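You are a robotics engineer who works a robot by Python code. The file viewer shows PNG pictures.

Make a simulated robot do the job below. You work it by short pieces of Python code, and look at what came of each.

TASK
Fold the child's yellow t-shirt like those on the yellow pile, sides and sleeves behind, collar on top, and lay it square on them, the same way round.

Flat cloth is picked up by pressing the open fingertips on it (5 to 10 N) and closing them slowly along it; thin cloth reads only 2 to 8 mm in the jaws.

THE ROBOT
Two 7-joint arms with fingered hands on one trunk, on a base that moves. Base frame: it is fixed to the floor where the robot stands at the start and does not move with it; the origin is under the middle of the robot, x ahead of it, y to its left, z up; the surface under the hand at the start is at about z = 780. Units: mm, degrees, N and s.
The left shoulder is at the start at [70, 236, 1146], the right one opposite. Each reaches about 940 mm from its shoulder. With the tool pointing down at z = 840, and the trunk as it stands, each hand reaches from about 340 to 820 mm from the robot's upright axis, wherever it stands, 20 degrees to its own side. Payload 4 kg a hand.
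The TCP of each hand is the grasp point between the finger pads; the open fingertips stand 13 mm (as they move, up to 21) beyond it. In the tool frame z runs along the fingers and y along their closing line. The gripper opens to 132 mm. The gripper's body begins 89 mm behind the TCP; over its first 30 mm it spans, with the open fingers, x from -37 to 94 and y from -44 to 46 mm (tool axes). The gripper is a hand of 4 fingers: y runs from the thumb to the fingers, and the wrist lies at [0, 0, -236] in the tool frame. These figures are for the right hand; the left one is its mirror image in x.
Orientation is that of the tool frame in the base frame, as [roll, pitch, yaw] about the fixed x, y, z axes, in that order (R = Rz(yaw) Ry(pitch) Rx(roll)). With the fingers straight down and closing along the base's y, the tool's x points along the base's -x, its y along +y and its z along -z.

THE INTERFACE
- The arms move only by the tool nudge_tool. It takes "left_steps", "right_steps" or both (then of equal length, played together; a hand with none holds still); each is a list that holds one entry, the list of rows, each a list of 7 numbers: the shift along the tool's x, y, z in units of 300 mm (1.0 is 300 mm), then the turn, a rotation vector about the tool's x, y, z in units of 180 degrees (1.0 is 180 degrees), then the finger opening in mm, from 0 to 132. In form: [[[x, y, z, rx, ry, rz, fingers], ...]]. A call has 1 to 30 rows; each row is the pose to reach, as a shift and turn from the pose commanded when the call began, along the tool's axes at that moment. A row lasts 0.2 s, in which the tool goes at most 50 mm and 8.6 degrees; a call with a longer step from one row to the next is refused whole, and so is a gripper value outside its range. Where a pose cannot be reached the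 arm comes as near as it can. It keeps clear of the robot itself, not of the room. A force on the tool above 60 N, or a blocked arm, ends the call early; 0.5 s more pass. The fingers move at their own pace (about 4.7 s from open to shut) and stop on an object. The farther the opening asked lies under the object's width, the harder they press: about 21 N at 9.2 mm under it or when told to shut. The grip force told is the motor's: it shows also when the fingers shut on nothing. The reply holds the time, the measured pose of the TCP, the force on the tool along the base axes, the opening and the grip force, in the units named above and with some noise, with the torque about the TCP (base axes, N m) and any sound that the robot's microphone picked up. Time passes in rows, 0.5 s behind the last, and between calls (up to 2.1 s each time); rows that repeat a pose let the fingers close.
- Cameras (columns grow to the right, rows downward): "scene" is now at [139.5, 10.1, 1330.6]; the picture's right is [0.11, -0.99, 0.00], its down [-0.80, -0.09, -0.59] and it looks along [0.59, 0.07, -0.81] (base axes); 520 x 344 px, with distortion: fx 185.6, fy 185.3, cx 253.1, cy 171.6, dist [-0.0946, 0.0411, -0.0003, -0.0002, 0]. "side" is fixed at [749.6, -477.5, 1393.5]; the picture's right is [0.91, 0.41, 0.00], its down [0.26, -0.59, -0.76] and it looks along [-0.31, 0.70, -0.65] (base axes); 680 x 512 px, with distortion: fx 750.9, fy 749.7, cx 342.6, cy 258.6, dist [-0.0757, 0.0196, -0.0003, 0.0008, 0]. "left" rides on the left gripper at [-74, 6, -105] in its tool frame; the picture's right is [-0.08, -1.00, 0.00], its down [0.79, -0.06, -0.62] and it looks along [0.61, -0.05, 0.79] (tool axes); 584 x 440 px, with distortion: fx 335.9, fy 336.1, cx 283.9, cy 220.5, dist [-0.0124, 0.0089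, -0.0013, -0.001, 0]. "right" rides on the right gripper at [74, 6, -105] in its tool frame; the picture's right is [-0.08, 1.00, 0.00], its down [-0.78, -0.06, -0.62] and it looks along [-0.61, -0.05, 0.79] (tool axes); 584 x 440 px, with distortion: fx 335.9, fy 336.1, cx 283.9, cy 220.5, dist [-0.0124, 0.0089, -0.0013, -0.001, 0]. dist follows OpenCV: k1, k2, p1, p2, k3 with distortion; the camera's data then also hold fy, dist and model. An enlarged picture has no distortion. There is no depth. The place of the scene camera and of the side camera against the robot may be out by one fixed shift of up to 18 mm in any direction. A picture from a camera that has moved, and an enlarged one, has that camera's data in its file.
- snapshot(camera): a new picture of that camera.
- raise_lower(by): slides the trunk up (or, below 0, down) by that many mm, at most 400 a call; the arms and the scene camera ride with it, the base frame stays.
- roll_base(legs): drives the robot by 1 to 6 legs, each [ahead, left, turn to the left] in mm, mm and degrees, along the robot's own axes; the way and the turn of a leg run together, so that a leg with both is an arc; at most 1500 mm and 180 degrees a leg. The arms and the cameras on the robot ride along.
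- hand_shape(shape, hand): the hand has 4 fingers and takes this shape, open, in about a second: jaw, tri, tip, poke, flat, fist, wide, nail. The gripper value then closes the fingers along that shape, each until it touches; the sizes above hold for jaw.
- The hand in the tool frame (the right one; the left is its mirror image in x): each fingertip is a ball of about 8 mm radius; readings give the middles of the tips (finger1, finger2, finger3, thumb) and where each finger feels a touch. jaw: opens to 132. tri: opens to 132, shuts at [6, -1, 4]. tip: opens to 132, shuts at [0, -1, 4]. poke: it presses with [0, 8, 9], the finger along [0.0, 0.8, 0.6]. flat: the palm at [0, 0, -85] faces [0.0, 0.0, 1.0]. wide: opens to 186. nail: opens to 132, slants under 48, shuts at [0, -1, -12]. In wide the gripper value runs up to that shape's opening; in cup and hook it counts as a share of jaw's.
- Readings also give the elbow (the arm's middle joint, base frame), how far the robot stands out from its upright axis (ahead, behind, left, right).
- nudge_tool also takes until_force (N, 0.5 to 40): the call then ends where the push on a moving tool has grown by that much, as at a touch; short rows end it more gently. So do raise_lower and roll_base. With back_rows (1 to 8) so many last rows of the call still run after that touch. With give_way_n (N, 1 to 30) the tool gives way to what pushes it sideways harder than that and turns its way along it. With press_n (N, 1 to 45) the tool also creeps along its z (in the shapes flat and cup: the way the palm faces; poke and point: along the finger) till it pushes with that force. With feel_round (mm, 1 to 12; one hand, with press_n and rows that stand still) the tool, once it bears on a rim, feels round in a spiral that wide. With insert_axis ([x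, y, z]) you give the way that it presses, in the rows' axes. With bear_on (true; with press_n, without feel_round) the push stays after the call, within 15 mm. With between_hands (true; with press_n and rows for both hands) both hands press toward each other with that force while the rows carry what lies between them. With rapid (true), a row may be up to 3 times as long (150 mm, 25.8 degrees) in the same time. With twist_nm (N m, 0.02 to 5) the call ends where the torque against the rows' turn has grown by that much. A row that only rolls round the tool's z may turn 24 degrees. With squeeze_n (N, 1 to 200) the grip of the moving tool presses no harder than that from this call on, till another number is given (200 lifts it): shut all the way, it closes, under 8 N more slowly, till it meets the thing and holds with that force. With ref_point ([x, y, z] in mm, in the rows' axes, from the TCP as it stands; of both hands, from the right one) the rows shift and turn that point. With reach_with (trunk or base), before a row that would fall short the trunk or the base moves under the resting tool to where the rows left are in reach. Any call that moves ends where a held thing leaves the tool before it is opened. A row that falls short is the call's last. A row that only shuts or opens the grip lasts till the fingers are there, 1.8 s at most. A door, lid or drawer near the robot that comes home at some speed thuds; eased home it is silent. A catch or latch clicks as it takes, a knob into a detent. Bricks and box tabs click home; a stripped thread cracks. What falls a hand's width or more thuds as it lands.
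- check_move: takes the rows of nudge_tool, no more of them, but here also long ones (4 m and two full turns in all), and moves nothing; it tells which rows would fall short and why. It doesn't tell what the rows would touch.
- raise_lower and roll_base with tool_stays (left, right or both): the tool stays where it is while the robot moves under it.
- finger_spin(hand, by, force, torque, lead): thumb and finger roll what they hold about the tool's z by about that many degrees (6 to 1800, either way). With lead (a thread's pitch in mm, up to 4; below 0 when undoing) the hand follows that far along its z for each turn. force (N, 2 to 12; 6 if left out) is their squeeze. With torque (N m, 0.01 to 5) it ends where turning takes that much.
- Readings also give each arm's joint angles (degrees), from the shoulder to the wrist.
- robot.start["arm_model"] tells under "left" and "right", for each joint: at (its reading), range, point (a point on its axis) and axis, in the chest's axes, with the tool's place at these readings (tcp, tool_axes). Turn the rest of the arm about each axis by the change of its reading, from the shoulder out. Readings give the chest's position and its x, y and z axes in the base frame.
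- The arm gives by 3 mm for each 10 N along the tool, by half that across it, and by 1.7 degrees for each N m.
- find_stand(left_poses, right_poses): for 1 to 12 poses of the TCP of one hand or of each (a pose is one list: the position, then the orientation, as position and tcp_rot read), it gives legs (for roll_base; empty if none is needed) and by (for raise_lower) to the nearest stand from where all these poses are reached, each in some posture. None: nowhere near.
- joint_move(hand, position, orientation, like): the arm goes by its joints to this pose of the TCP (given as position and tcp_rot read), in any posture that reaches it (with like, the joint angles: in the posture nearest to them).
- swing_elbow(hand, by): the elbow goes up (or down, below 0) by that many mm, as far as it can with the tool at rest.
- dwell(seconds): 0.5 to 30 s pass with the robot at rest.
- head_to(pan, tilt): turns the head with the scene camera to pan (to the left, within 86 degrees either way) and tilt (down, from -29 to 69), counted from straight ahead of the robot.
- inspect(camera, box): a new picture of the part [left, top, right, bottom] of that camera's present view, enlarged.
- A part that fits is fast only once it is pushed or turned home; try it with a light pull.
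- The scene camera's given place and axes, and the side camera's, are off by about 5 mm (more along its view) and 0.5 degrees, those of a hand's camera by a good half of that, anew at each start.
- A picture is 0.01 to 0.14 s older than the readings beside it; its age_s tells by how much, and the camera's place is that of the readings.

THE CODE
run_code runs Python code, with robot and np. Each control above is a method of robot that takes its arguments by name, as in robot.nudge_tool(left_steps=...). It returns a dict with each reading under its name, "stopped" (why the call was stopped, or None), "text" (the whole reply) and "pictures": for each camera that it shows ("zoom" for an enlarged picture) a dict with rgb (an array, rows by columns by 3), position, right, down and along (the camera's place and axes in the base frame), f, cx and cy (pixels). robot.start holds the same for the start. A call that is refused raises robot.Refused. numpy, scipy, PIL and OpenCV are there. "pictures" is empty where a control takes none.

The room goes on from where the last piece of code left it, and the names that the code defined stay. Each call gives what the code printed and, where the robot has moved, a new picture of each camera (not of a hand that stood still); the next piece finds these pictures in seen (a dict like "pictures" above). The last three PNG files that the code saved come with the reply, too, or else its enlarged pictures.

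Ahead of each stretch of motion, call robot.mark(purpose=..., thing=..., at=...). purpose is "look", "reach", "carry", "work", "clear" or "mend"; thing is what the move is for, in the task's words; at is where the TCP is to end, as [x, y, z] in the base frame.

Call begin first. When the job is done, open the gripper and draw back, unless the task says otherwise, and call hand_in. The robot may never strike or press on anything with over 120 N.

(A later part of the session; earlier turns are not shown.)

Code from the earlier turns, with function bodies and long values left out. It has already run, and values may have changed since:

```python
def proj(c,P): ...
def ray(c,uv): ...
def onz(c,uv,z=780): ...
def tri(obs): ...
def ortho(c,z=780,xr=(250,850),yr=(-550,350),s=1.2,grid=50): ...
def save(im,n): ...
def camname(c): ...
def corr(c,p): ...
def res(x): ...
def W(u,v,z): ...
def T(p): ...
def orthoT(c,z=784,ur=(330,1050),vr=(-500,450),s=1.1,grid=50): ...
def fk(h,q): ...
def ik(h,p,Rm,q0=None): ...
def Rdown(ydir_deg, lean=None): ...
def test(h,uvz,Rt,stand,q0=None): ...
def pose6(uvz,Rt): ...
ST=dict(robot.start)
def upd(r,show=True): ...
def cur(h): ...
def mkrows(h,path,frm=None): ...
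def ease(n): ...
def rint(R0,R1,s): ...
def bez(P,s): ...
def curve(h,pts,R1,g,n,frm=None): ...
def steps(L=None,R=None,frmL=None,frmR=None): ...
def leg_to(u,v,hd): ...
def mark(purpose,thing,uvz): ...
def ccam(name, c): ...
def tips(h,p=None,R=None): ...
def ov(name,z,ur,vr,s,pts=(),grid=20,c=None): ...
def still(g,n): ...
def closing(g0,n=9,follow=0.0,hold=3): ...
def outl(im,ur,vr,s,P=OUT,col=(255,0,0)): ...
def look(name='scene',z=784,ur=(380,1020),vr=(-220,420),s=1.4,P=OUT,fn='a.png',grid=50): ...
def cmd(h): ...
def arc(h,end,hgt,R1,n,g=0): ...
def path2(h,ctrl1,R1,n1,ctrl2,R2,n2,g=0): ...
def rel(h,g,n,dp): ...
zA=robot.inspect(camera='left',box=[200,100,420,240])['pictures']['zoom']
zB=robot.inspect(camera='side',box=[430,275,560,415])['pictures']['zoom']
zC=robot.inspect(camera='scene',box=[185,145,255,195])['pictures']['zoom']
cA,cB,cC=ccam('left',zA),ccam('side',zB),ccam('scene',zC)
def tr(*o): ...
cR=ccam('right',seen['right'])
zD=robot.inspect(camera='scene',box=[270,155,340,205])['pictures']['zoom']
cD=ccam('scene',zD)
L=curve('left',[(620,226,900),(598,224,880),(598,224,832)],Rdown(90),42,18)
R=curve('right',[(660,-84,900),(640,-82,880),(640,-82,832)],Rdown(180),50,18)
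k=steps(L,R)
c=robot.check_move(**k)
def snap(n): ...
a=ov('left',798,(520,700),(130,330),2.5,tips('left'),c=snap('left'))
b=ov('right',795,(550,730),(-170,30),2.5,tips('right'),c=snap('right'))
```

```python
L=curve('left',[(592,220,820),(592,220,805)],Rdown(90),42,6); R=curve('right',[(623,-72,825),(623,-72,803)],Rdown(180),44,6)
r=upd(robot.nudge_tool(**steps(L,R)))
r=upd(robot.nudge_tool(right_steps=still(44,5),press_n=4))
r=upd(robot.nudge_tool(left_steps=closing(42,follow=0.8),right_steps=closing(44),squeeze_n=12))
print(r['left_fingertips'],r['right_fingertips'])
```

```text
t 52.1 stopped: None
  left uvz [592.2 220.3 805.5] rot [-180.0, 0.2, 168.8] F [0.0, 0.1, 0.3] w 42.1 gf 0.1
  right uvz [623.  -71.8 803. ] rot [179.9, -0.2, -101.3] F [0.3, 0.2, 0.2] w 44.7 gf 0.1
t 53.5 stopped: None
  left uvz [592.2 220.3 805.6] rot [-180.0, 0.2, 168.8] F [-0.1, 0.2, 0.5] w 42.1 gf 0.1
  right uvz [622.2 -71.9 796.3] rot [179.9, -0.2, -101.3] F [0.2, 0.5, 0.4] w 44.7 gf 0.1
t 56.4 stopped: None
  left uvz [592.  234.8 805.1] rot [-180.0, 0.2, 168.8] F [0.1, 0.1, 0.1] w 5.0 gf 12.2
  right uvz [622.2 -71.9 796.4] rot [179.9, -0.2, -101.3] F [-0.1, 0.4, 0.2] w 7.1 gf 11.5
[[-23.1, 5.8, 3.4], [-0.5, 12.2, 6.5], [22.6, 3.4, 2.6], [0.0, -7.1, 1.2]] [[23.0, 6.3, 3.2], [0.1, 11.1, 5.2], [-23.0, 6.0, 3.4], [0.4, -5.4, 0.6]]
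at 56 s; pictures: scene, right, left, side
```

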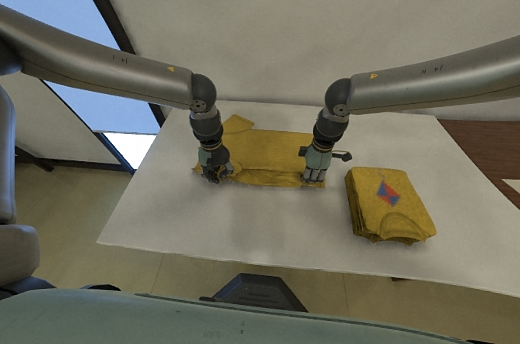

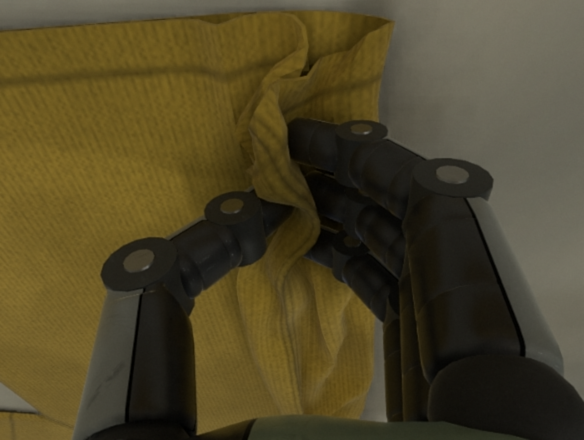

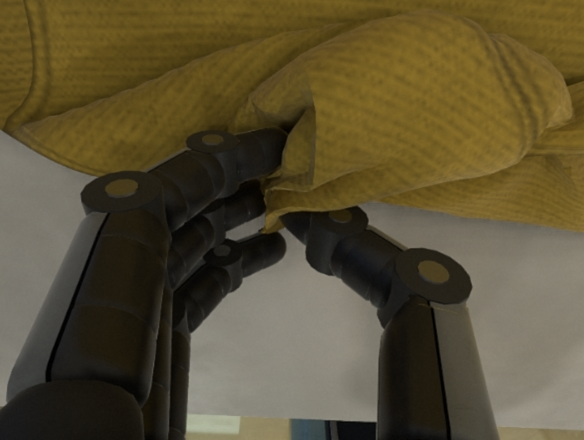

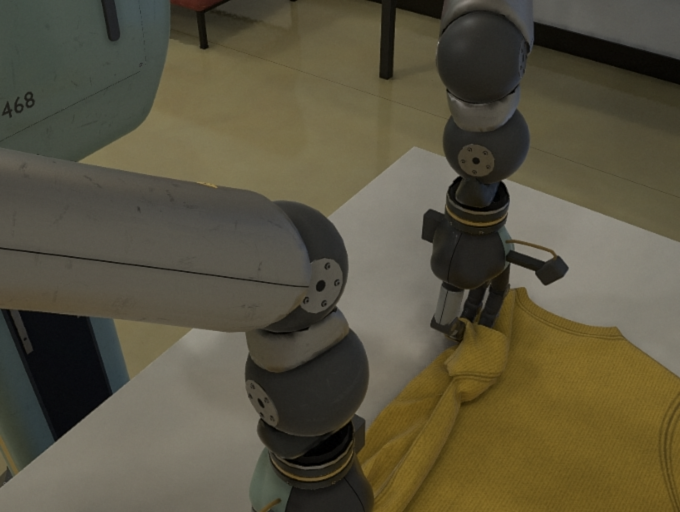

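```python
L=arc('left',(406,236,812),95,Rdown(90),22); R=arc('right',(526,-78,812),45,Rdown(180),22)
k=steps(L,R); c=robot.check_move(**k); print(c['text'])
if 'every row is in reach' in c['text']:
    mark('mend',"yellow t-shirt's near side: open out",(406,236,812))
    r=upd(robot.nudge_tool(**k))
    zc=look(ur=(360,1000),s=1.5,z=785); save(zc['rgb'],'c.png')
```

```text
left hand would fall short: row 15, 16, 17, 18, 19, 20, 21, 22 (row 15: joint 4, 5 at its end (1 is at the shoulder); short by 11.0 mm and 0.0 degrees; the last pose is in reach with the trunk moved by 50.0 mm; with reach_with the robot looks for a place from which the rows are in reach)
left fingertips at the last pose, as now bent (base frame): [[469.0, 153.0, 809.0], [448.0, 164.0, 806.0], [424.0, 161.0, 810.0], [444.0, 146.0, 811.0]]
right fingertips at the last pose, as now bent (base frame): [[490.0, -201.0, 808.0], [490.0, -178.0, 806.0], [499.0, -156.0, 808.0], [506.0, -181.0, 811.0]]
at 57 s; pictures: scene, side
```

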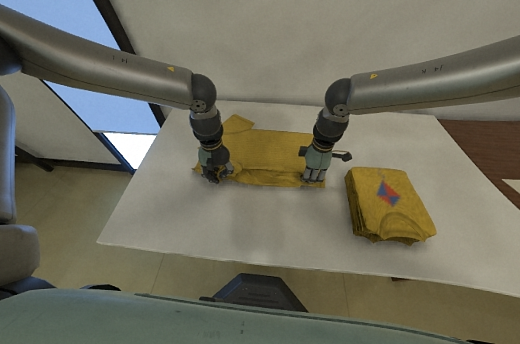

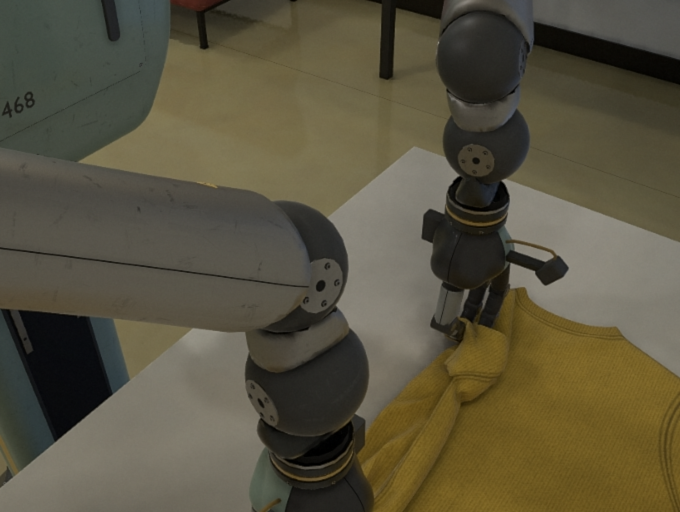

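```python
q0=ST['left_joint angles']
for p,R_ in [((425,235,796),Rdown(180)),((432,232,796),Rdown(180)),((432,232,830),Rdown(180)),((460,232,880),Rdown(180)),((406,236,812),Rdown(90,[0,12,0]))]:
    for st in [(104,64,0,1146),(64,64,0,1146),(104,64,0,1200)]:
        q,e=test('left',p,R_,st,q0); print(p,st,q,round(e,1))
for ln in (10,15):
    L=arc('left',(406,236,814),95,Rdown(90,[0,ln,0]),22); R=arc('right',(526,-78,812),45,Rdown(180),22)
    print(robot.check_move(**steps(L,R))['text'])
```

```text
(425, 235, 796) (104, 64, 0, 1146) [  93.4   42.3 -103.4  141.   -81.    -6.4    7.9] 4.2
(425, 235, 796) (64, 64, 0, 1146) [ 111.    37.  -123.8  135.3  -63.7   -2.2    2.8] 0.0
(425, 235, 796) (104, 64, 0, 1200) [ 102.6   34.7 -127.9  137.5  -60.9  -14.1    5.5] 0.0
(432, 232, 796) (104, 64, 0, 1146) [ 107.1   37.9 -119.2  141.   -67.9   -5.2    8.6] 0.0
(432, 232, 796) (64, 64, 0, 1146) [ 110.5   36.5 -123.2  133.9  -63.9   -1.6    2.2] 0.0
(432, 232, 796) (104, 64, 0, 1200) [ 102.4   34.4 -127.2  136.2  -61.1  -13.3    4.9] 0.0
(432, 232, 830) (104, 64, 0, 1146) [  99.5   41.8 -102.   141.   -81.     1.2    8.4] 7.9
(432, 232, 830) (64, 64, 0, 1146) [ 115.8   37.4 -121.5  135.9  -65.2    3.9    3.7] 0.0
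(432, 232, 830) (104, 64, 0, 1200) [ 108.5   35.  -126.   139.5  -62.    -8.1    7.6] 0.0
(460, 232, 880) (104, 64, 0, 1146) [ 124.    38.9 -118.6  140.   -66.4   12.4    7. ] 0.0
(460, 232, 880) (64, 64, 0, 1146) [ 121.2   38.4 -117.6  132.   -68.7   13.3    0.2] 0.0
(460, 232, 880) (104, 64, 0, 1200) [ 115.8   37.1 -122.2  138.   -64.5    2.5    5.6] 0.0
(406, 236, 812) (104, 64, 0, 1146) [ 115.    36.6 -126.   138.   -60.7   11.   -85.1] 0.0
(406, 236, 812) (64, 64, 0, 1146) [ 114.5   35.8 -125.9  130.6  -61.8   14.2  -91. ] 0.0
(406, 236, 812) (104, 64, 0, 1200) [ 107.    34.4 -129.5  133.7  -58.2    3.   -88.2] 0.0
every row is in reach
left fingertips at the last pose, as now bent (base frame): [[468.0, 153.0, 807.0], [447.0, 165.0, 808.0], [424.0, 161.0, 816.0], [444.0, 146.0, 813.0]]
right fingertips at the last pose, as now bent (base frame): [[490.0, -201.0, 808.0], [490.0, -178.0, 806.0], [499.0, -156.0, 808.0], [506.0, -181.0, 811.0]]
every row is in reach
left fingertips at the last pose, as now bent (base frame): [[467.0, 153.0, 805.0], [446.0, 165.0, 808.0], [424.0, 161.0, 818.0], [444.0, 146.0, 813.0]]
right fingertips at the last pose, as now bent (base frame): [[490.0, -201.0, 808.0], [490.0, -178.0, 806.0], [499.0, -156.0, 808.0], [506.0, -181.0, 811.0]]
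at 57 s; pictures: scene, side
```

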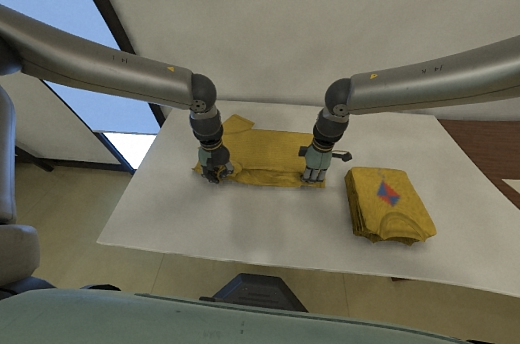

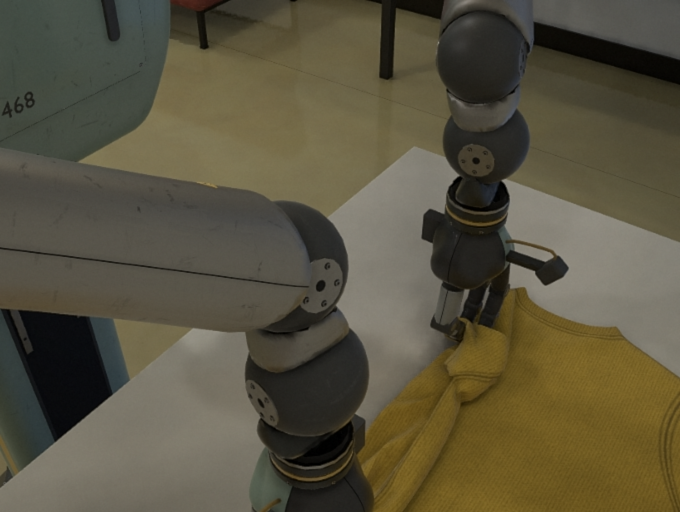

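```python
mark('mend',"yellow t-shirt's near side: open out",(406,236,812))
r=upd(robot.raise_lower(by=45))
L=curve('left',[(570,235,930),(460,236,925),(420,236,850),(406,236,812)],Rdown(90,[0,6,0]),0,20)
R=curve('right',[(610,-74,858),(560,-76,862),(535,-78,835),(526,-78,810)],Rdown(180),0,20)
k=steps(L,R); c=robot.check_move(**k); print(c['text'])
if 'every row is in reach' in c['text']:
    r=upd(robot.nudge_tool(**k))
    seen['scene']=snap('scene')
    zc=look(ur=(360,1000),s=1.5,z=785); save(zc['rgb'],'c.png')
```

```text
t 57.8 stopped: None
  left uvz [592.5 235.1 849.7] rot [-180.0, 0.2, 168.7] F [0.2, 0.1, -0.1] w 5.0 gf 12.4
  right uvz [622.6 -72.2 839.9] rot [179.8, -0.2, -101.3] F [-0.1, 0.1, 0.0] w 3.6 gf 11.8
every row is in reach
left fingertips at the last pose, as now bent (base frame): [[468.0, 152.0, 807.0], [447.0, 164.0, 806.0], [423.0, 161.0, 813.0], [443.0, 145.0, 811.0]]
right fingertips at the last pose, as now bent (base frame): [[492.0, -201.0, 808.0], [489.0, -177.0, 806.0], [501.0, -156.0, 808.0], [506.0, -181.0, 810.0]]
t 62.1 stopped: None
  left uvz [406.  236.7 812.4] rot [-179.8, -6.0, 168.6] F [0.3, -0.8, -0.1] w 4.8 gf 12.3
  right uvz [525.5 -78.1 810.4] rot [-179.7, -0.1, -101.2] F [0.2, 1.2, 0.1] w 3.4 gf 12.3
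at 62 s; pictures: scene, right, left, side, a.png, c.png
```

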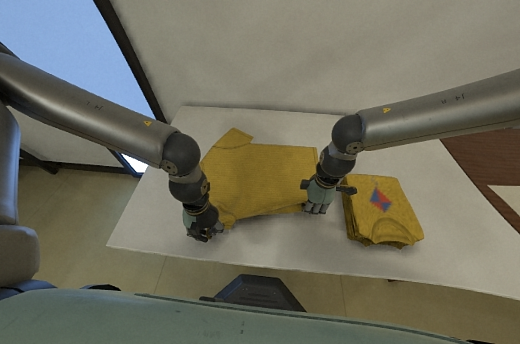

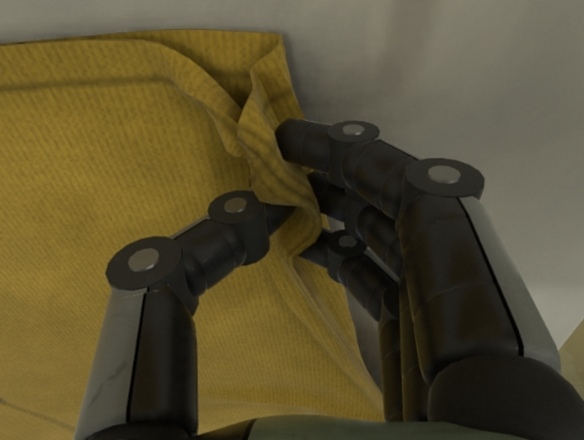

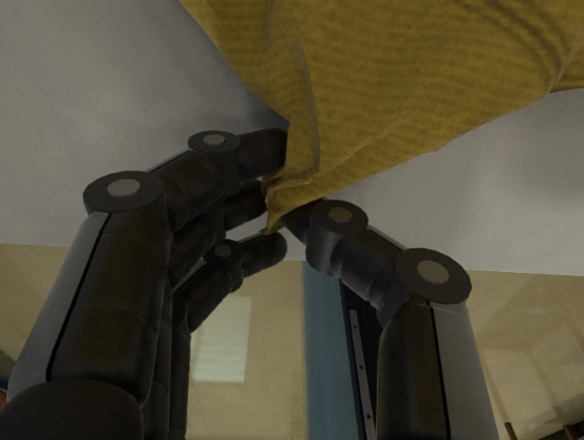

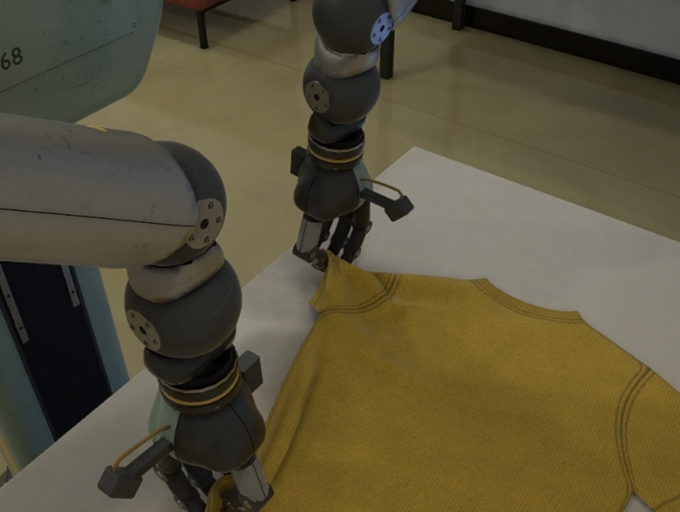

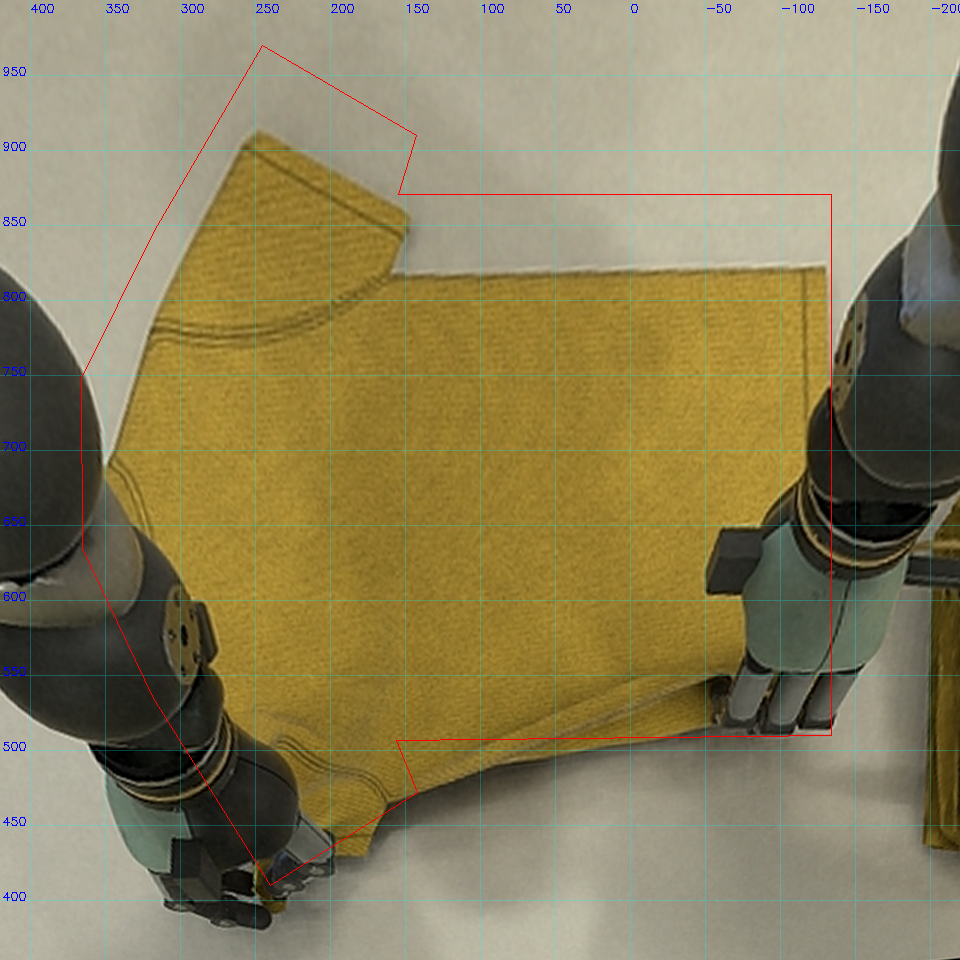

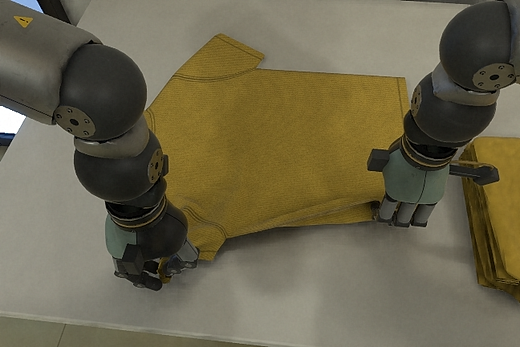

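```python
a=curve('left',[(400,234,803)],Rdown(90,[0,6,0]),60,10)
L=a+curve('left',[(400,234,850),(412,228,852)],Rdown(180,[0,10,0]),60,19,frm=a[-1][:2])
k=steps(L); c=robot.check_move(**k); print(c['text'])
if 'every row is in reach' in c['text']:
    mark('mend',"yellow t-shirt's near sleeve: lay flat",(412,228,852))
    r=upd(robot.nudge_tool(**k))
    look('side',ur=(320,620),vr=(60,400),s=2.6,fn='b.png',grid=20,P=None)
    save(ov('left',786,(320,520),(120,340),3,tips('left'),c=snap('left')),'a.png')
```

```text
every row is in reach
left fingertips at the last pose, as now bent (base frame): [[448.0, 166.0, 850.0], [436.0, 145.0, 848.0], [440.0, 120.0, 851.0], [455.0, 141.0, 850.0]]
t 69.2 stopped: None
  left uvz [411.4 228.3 852.4] rot [170.2, 0.1, -101.4] F [0.0, 0.1, -0.2] w 59.4 gf 0.1
  right uvz [525.9 -78.3 810.7] rot [-179.7, -0.1, -101.2] F [0.3, 0.7, 0.1] w 3.4 gf 12.0
at 69 s; pictures: scene, left, side, b.png, a.png
```

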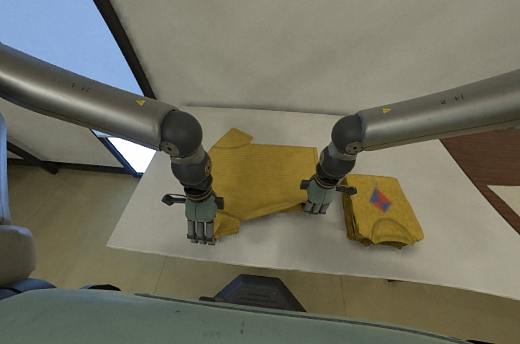

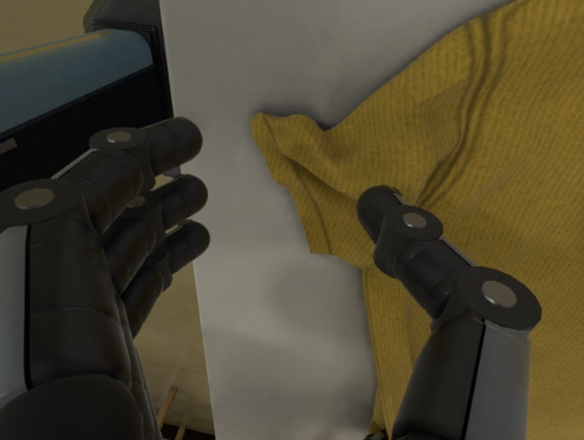

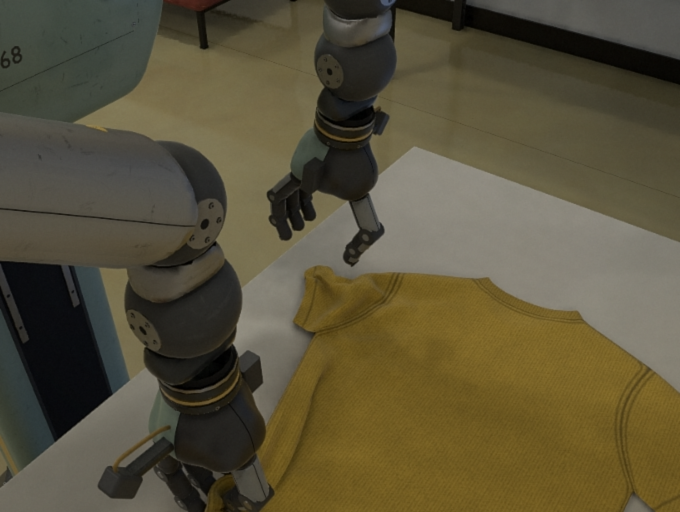

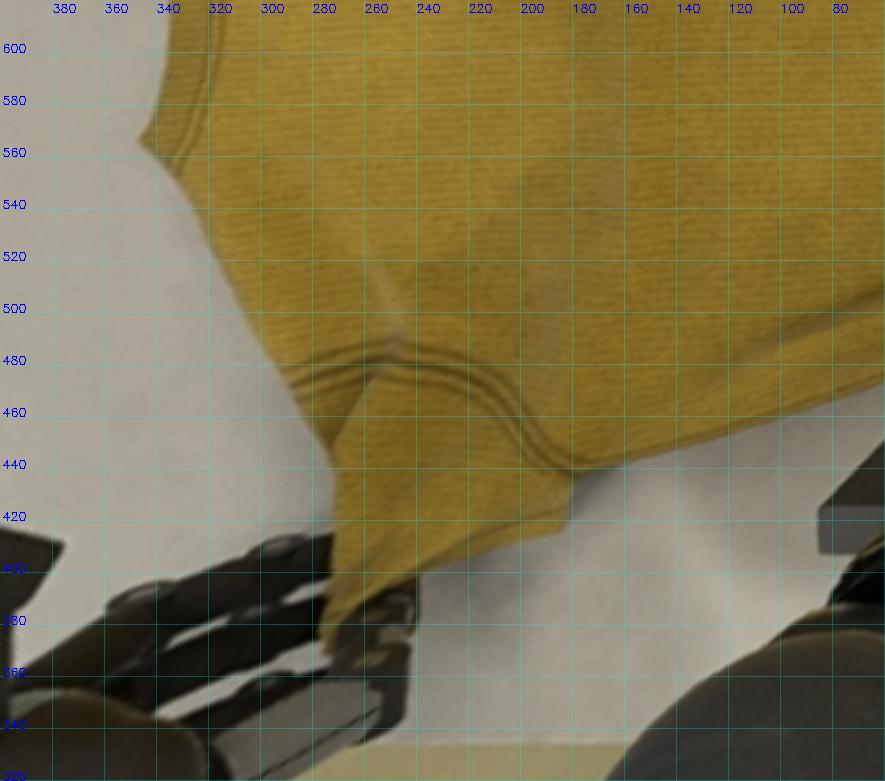

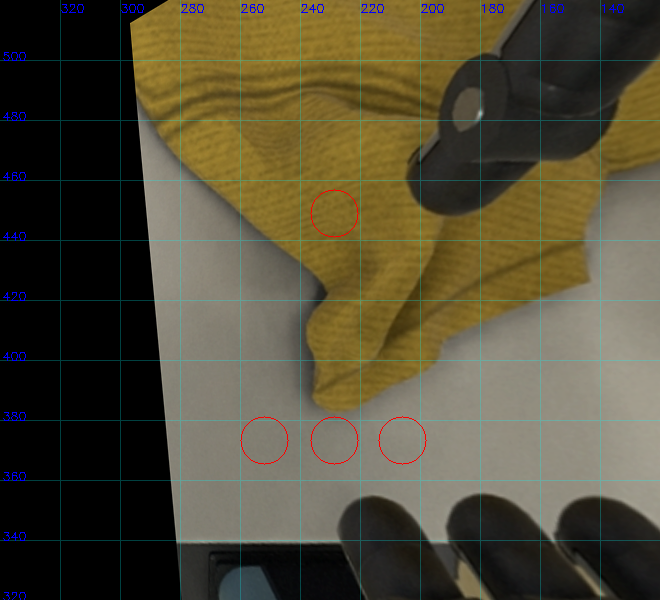

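```python
def look(name='scene',z=784,ur=(380,1020),vr=(-220,420),s=1.4,P=None,fn='a.png',grid=50,pts=()):
    c=snap(name)
    if name=='scene':
        cs=np.array([proj(c,W(u,v,z)) for u in ur for v in vr])
        box=[int(max(0,cs[:,0].min())),int(max(0,cs[:,1].min())),int(min(520,cs[:,0].max())),int(min(344,cs[:,1].max()))]
        c=robot.inspect(camera='scene',box=box)['pictures']['zoom']
    im=ov(name,z,ur,vr,s,pts,grid=grid,c=c)
    if P is not None: outl(im,ur,vr,s,P)
    save(im,fn); return c
zA=robot.inspect(camera='left',box=[230,80,450,280])['pictures']['zoom']
zB=robot.inspect(camera='side',box=[275,245,415,350])['pictures']['zoom']
```

```text
at 69 s; pictures: 090_zoom.png, 091_zoom.png
```

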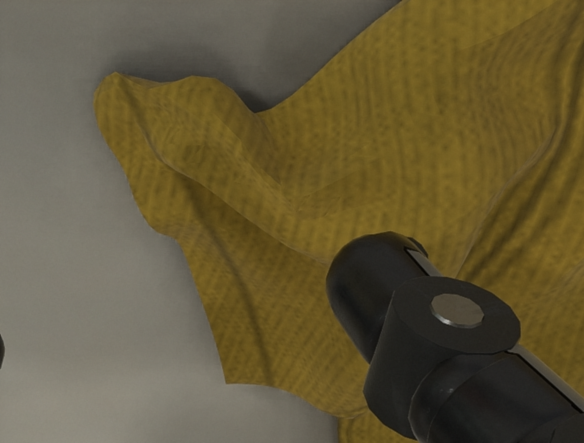

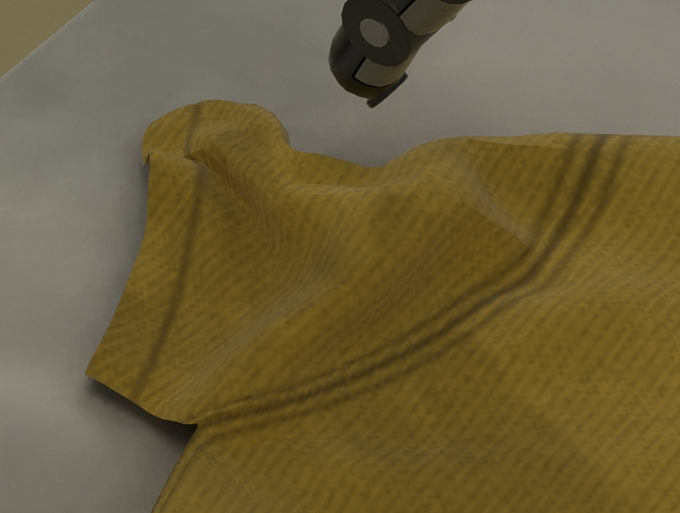

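```python
cA,cB=ccam('left',zA),ccam('side',zB)
print(tr((cA,(152,230)),(cB,(145,160))),tr((cA,(115,73)),(cB,(200,101))),tr((cA,(226,383)),(cB,(86,374))),tr((cA,(255,112)),(cB,(295,152))))
L=curve('left',[(411,218,830),(411,218,799)],Rdown(180),40,8)
print(robot.check_move(**steps(L))['text'])
for st in [(104,64,0,1191),(104,64,0,1230),(60,64,0,1191)]:
    for p in [(411,218,796),(425,218,796),(430,218,850),(470,220,900),(690,225,815)]:
        q,e=test('left',p,Rdown(180),st,ST['left_joint angles']); print(st,p,q,round(e,1))
```

```text
(array([400.1, 202.3, 801. ]), [array([-8. ,  2.8]), array([7.8, 3.5])]) (array([388.5, 237.2, 790.7]), [array([-2.7,  0.9]), array([2.3, 0.9])]) (array([425.5, 145.1, 788.8]), [array([-3.5,  1.2]), array([4.4, 1.8])]) (array([421.6, 233.5, 793.2]), [array([-4.1,  1.6]), array([3.7, 0.9])])
every row is in reach
left fingertips at the last pose, as now bent (base frame): [[414.0, 162.0, 793.0], [409.0, 140.0, 794.0], [405.0, 117.0, 794.0], [485.0, 125.0, 794.0]]
(104, 64, 0, 1191) (411, 218, 796) [ 100.5   32.4 -123.1  139.7  -64.8  -14.2   11.5] 0.0
(104, 64, 0, 1191) (425, 218, 796) [ 101.    32.9 -123.   137.5  -64.4  -12.7    9. ] 0.0
(104, 64, 0, 1191) (430, 218, 850) [  96.5   38.7 -104.3  141.   -79.5   -4.5   11.3] 0.0
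(104, 64, 0, 1191) (470, 220, 900) [ 115.7   37.2 -115.1  136.7  -69.3    7.8    6.3] 0.0
(104, 64, 0, 1191) (690, 225, 815) [ 104.9   20.6 -128.4   85.1  -58.1   16.7  -25.6] 0.0
(104, 64, 0, 1230) (411, 218, 796) [  95.    31.3 -126.1  135.3  -62.1  -19.6    7.6] 0.0
(104, 64, 0, 1230) (425, 218, 796) [  95.6   31.7 -125.9  133.2  -61.6  -17.9    5.4] 0.0
(104, 64, 0, 1230) (430, 218, 850) [ 103.2   33.5 -121.8  138.1  -65.2   -9.9    9.3] 0.0
(104, 64, 0, 1230) (470, 220, 900) [ 110.6   35.9 -118.2  134.9  -67.3    1.2    5. ] 0.0
(104, 64, 0, 1230) (690, 225, 815) [ 100.8   19.3 -130.    82.4  -55.    14.8  -26. ] 0.0
(60, 64, 0, 1191) (411, 218, 796) [ 101.8   33.3 -123.   132.5  -63.5   -9.7    4. ] 0.0
(60, 64, 0, 1191) (425, 218, 796) [ 102.1   33.3 -123.   130.1  -63.2   -8.3    1.8] 0.0
(60, 64, 0, 1191) (430, 218, 850) [ 109.1   35.2 -119.   133.4  -66.6   -0.2    4.2] 0.0
(60, 64, 0, 1191) (470, 220, 900) [ 115.3   36.  -116.3  128.   -69.1    9.6   -1. ] 0.0
(60, 64, 0, 1191) (690, 225, 815) [ 104.1   14.5 -133.1   72.8  -55.3   24.3  -29.4] 0.0
at 69 s; pictures: scene, side
```

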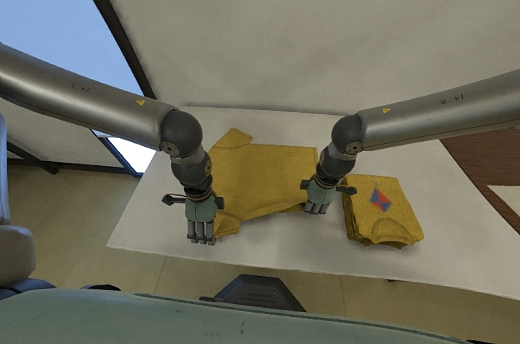

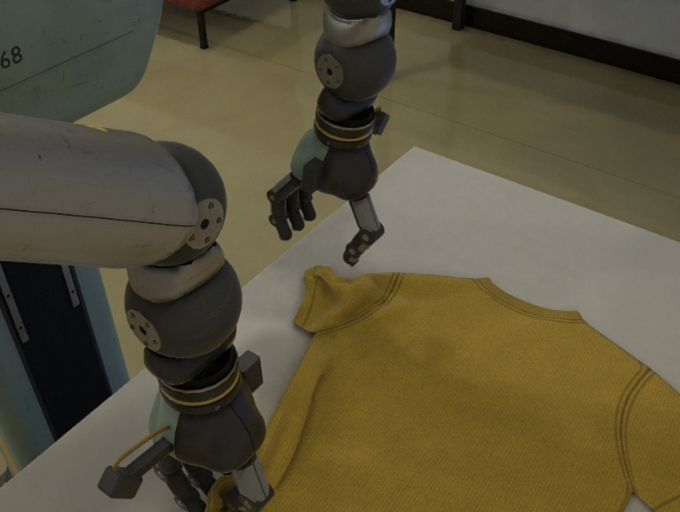

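```python
mark('mend',"yellow t-shirt's near sleeve: pinch the cuff",(424,211,797))
L=curve('left',[(407,211,835),(407,211,797)],Rdown(180),40,9)
k=steps(L); c=robot.check_move(**k); print(c['text'])
if 'every row is in reach' in c['text']:
    r=upd(robot.nudge_tool(**k))
    r=upd(robot.nudge_tool(left_steps=closing(40,follow=-0.9),squeeze_n=12)); print(r['left_fingertips'])
    look(ur=(360,1000),s=1.5,z=785)
```

```text
every row is in reach
left fingertips at the last pose, as now bent (base frame): [[408.0, 156.0, 791.0], [404.0, 134.0, 792.0], [399.0, 111.0, 792.0], [479.0, 118.0, 793.0]]
t 71.9 stopped: None
  left uvz [408.1 210.1 797. ] rot [179.8, 0.0, -101.4] F [-0.3, 0.0, 1.1] w 40.2 gf 0.1
  right uvz [525.7 -78.3 810.7] rot [-179.7, -0.1, -101.2] F [0.2, 0.5, 0.3] w 3.4 gf 12.0
t 75.1 stopped: None
  left uvz [423.6 210.1 796.8] rot [179.8, 0.0, -101.4] F [-0.2, 0.2, 0.5] w 6.4 gf 12.0
  right uvz [525.7 -78.3 810.7] rot [-179.7, -0.1, -101.2] F [0.2, 0.5, 0.1] w 3.4 gf 12.4
[[-22.9, 6.0, 2.9], [-0.2, 12.3, 5.0], [22.0, 5.5, 3.2], [0.2, -6.0, -0.3]]
at 75 s; pictures: scene, left, side, a.png
```

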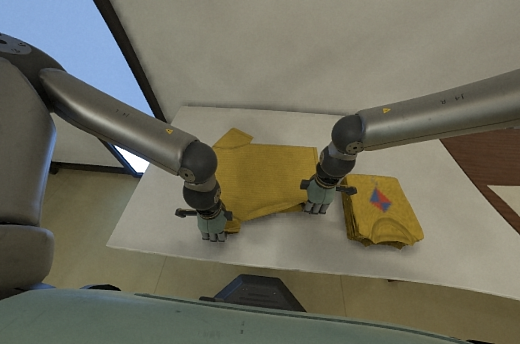

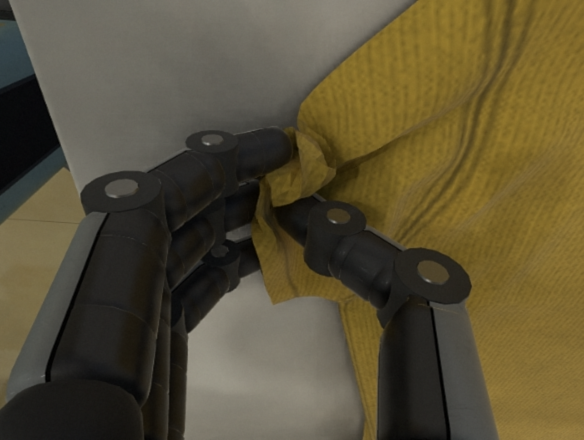

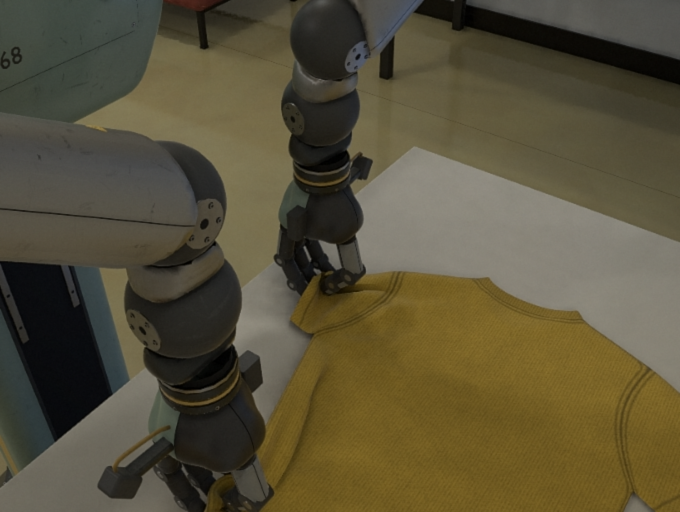

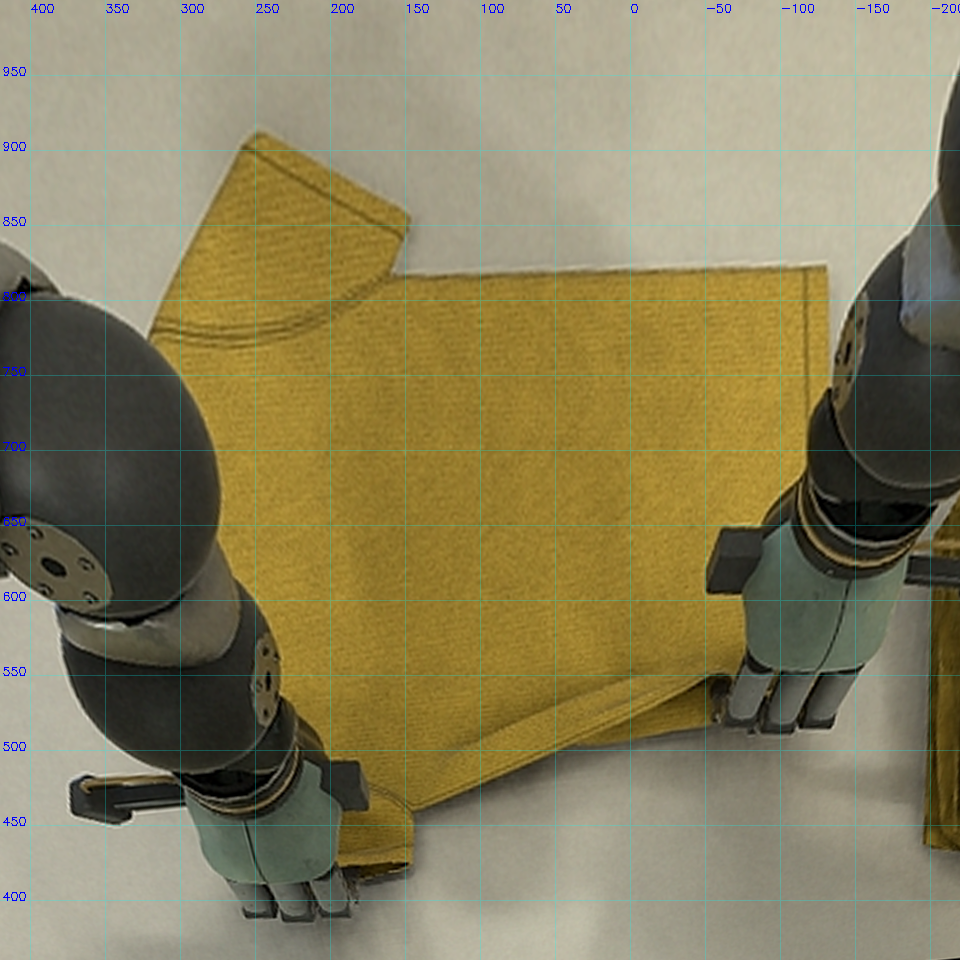

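```python
L=arc('left',(634,213,818),76,Rdown(180,[0,25,0]),22); R=arc('right',(586,-82,814),20,Rdown(180,[0,28,0]),22)
k=steps(L,R); c=robot.check_move(**k); print(c['text'])
if 'every row is in reach' in c['text']:
    mark('work',"yellow t-shirt's near side and sleeve: fold",(634,213,818))
    r=upd(robot.nudge_tool(**k))
    zc=look(ur=(440,940),s=1.6,z=788); save(zc['rgb'],'c.png')
```

```text
every row is in reach
left fingertips at the last pose, as now bent (base frame): [[663.0, 109.0, 817.0], [651.0, 88.0, 819.0], [654.0, 64.0, 817.0], [669.0, 84.0, 815.0]]
right fingertips at the last pose, as now bent (base frame): [[549.0, -216.0, 813.0], [546.0, -192.0, 815.0], [558.0, -171.0, 813.0], [564.0, -196.0, 810.0]]
t 80.5 stopped: None
  left uvz [635.  213.  817.5] rot [154.9, -0.1, -101.3] F [0.2, 0.1, -0.1] w 0.0 gf 12.0
  right uvz [586.9 -82.  814.1] rot [152.3, 0.1, -101.5] F [0.4, 0.3, -0.1] w 2.9 gf 11.9
at 80 s; pictures: scene, right, left, side, a.png, c.png
```

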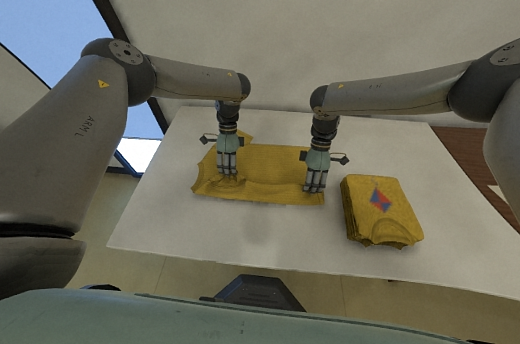

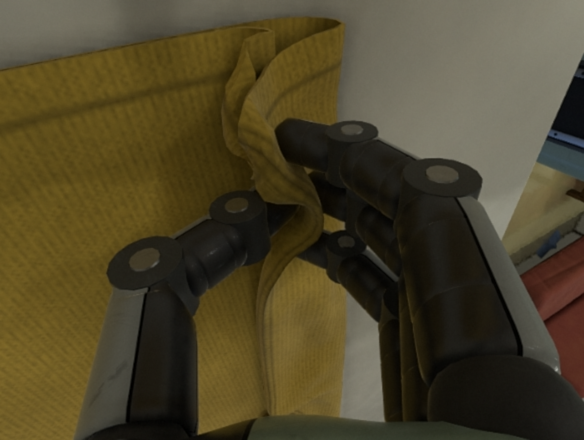

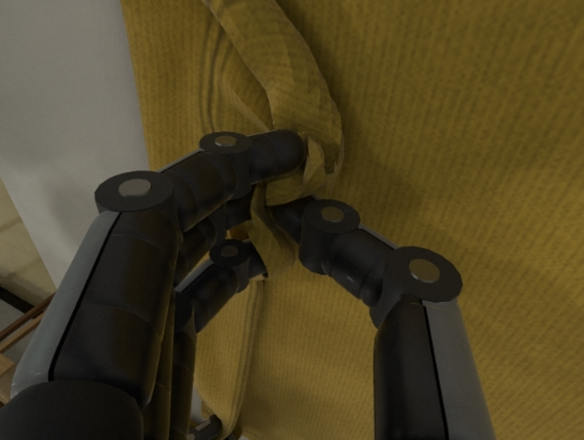

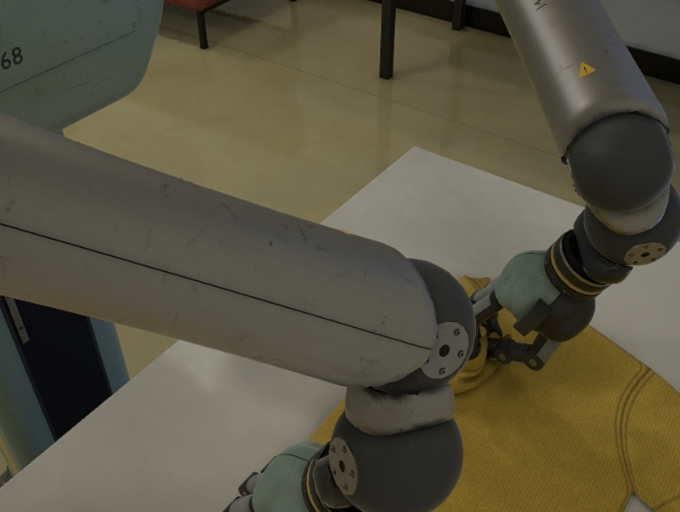

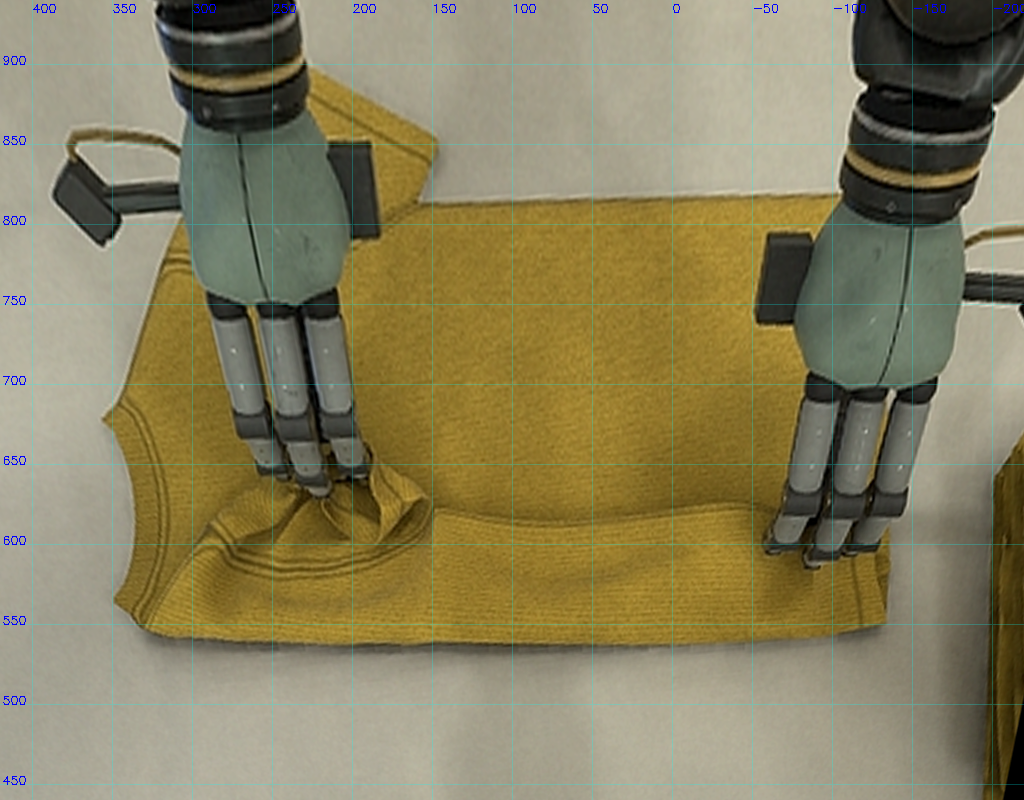

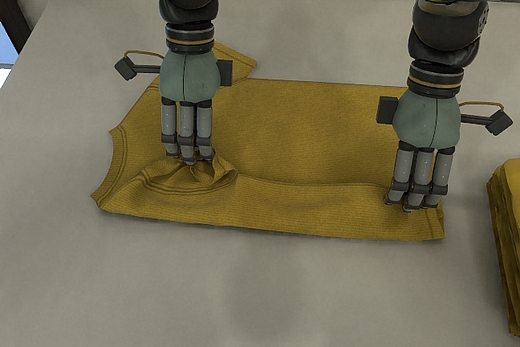

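```python
def seq(h,segs):
    out=[]; frm=None
    for pts,R1,g,n in segs:
        out+=curve(h,pts,R1,g,n,frm=frm); frm=out[-1][:2]
    return out
L=seq('left',[([(656,214,814)],Rdown(180,[0,22,0]),0,4),([(664,214,814)],Rdown(180,[0,14,0]),40,8),([(720,214,808),(745,214,815),(745,214,890)],Rdown(180),56,13)])
R=seq('right',[([(587,-82,814)],Rdown(180,[0,26,0]),0,4),([(596,-82,815)],Rdown(180,[0,16,0]),40,8),([(645,-82,812),(665,-82,820),(690,-82,890)],Rdown(180),56,13)])
k=steps(L,R); c=robot.check_move(**k); print(c['text'])
if 'every row is in reach' in c['text']:
    mark('clear',"yellow t-shirt's near side: let go",(745,214,890))
    r=upd(robot.nudge_tool(**k))
    zc=look(ur=(440,940),s=1.6,z=788); save(zc['rgb'],'c.png')
```

```text
every row is in reach
left fingertips at the last pose, as now bent (base frame): [[775.0, 87.0, 889.0], [759.0, 67.0, 884.0], [766.0, 42.0, 889.0], [776.0, 64.0, 890.0]]
right fingertips at the last pose, as now bent (base frame): [[653.0, -237.0, 886.0], [648.0, -213.0, 884.0], [662.0, -192.0, 887.0], [665.0, -216.0, 888.0]]
t 85.7 stopped: None
  left uvz [743.9 214.5 890.4] rot [-179.9, -0.1, -101.3] F [0.1, 0.2, -0.2] w 55.2 gf 0.1
  right uvz [689.9 -82.2 889.1] rot [179.5, 0.4, -101.1] F [0.0, 0.2, -0.2] w 54.9 gf 0.0
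at 86 s; pictures: scene, right, left, side, a.png, c.png
```

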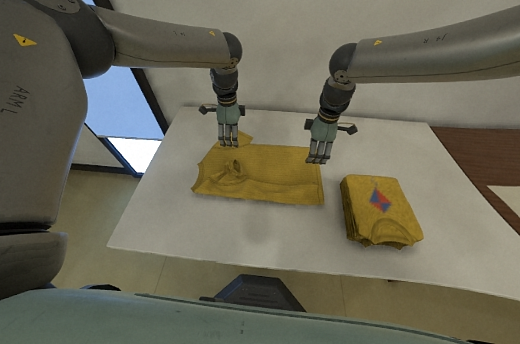

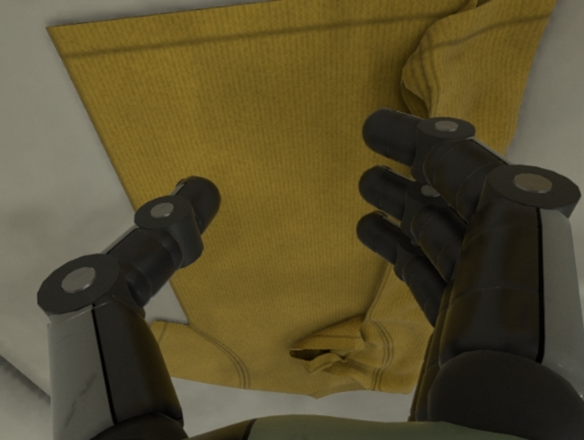

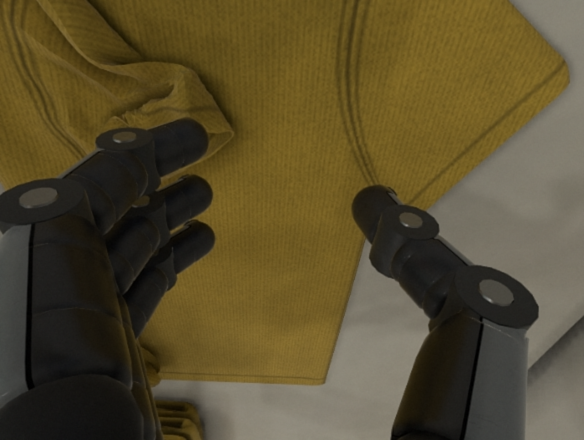

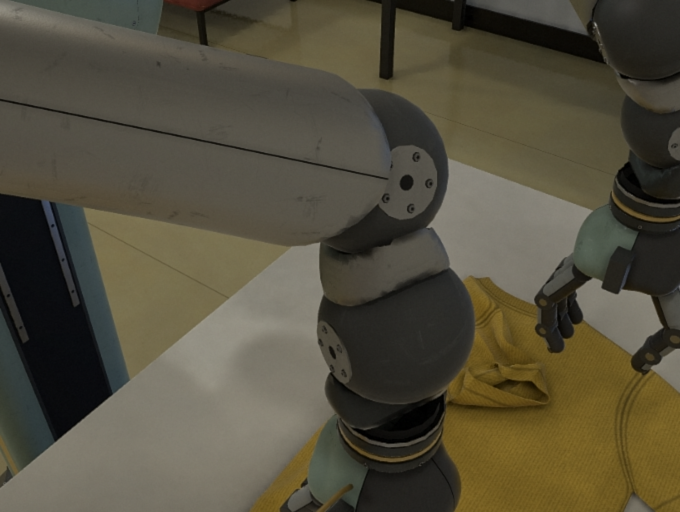

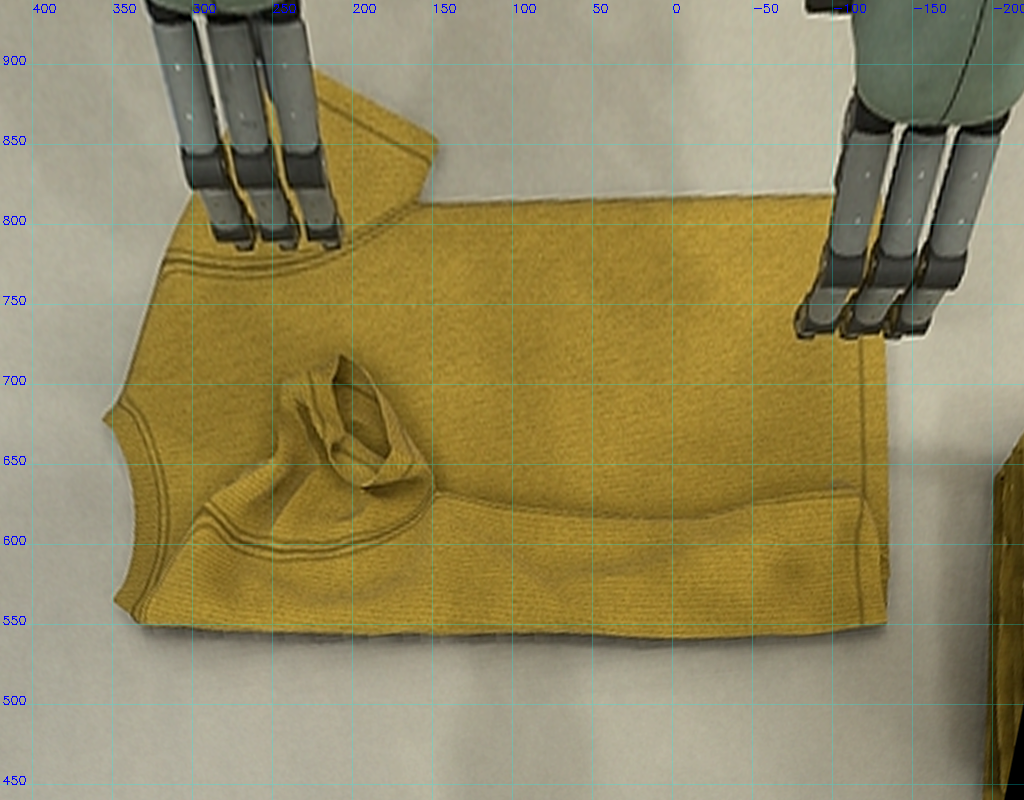

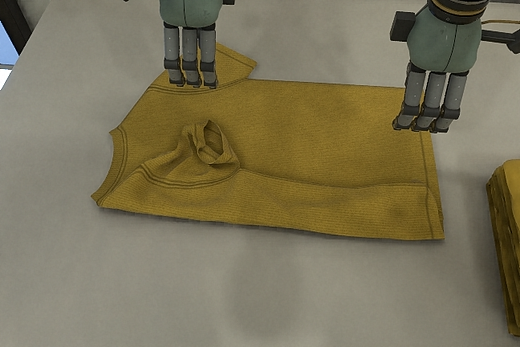

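```python
zB=robot.inspect(camera='side',box=[440,265,600,420])['pictures']['zoom']
zC=robot.inspect(camera='scene',box=[185,150,255,205])['pictures']['zoom']
zA=robot.inspect(camera='right',box=[270,300,430,400])['pictures']['zoom']
```

```text
at 86 s; pictures: 110_zoom.png, 111_zoom.png, 112_zoom.png
```

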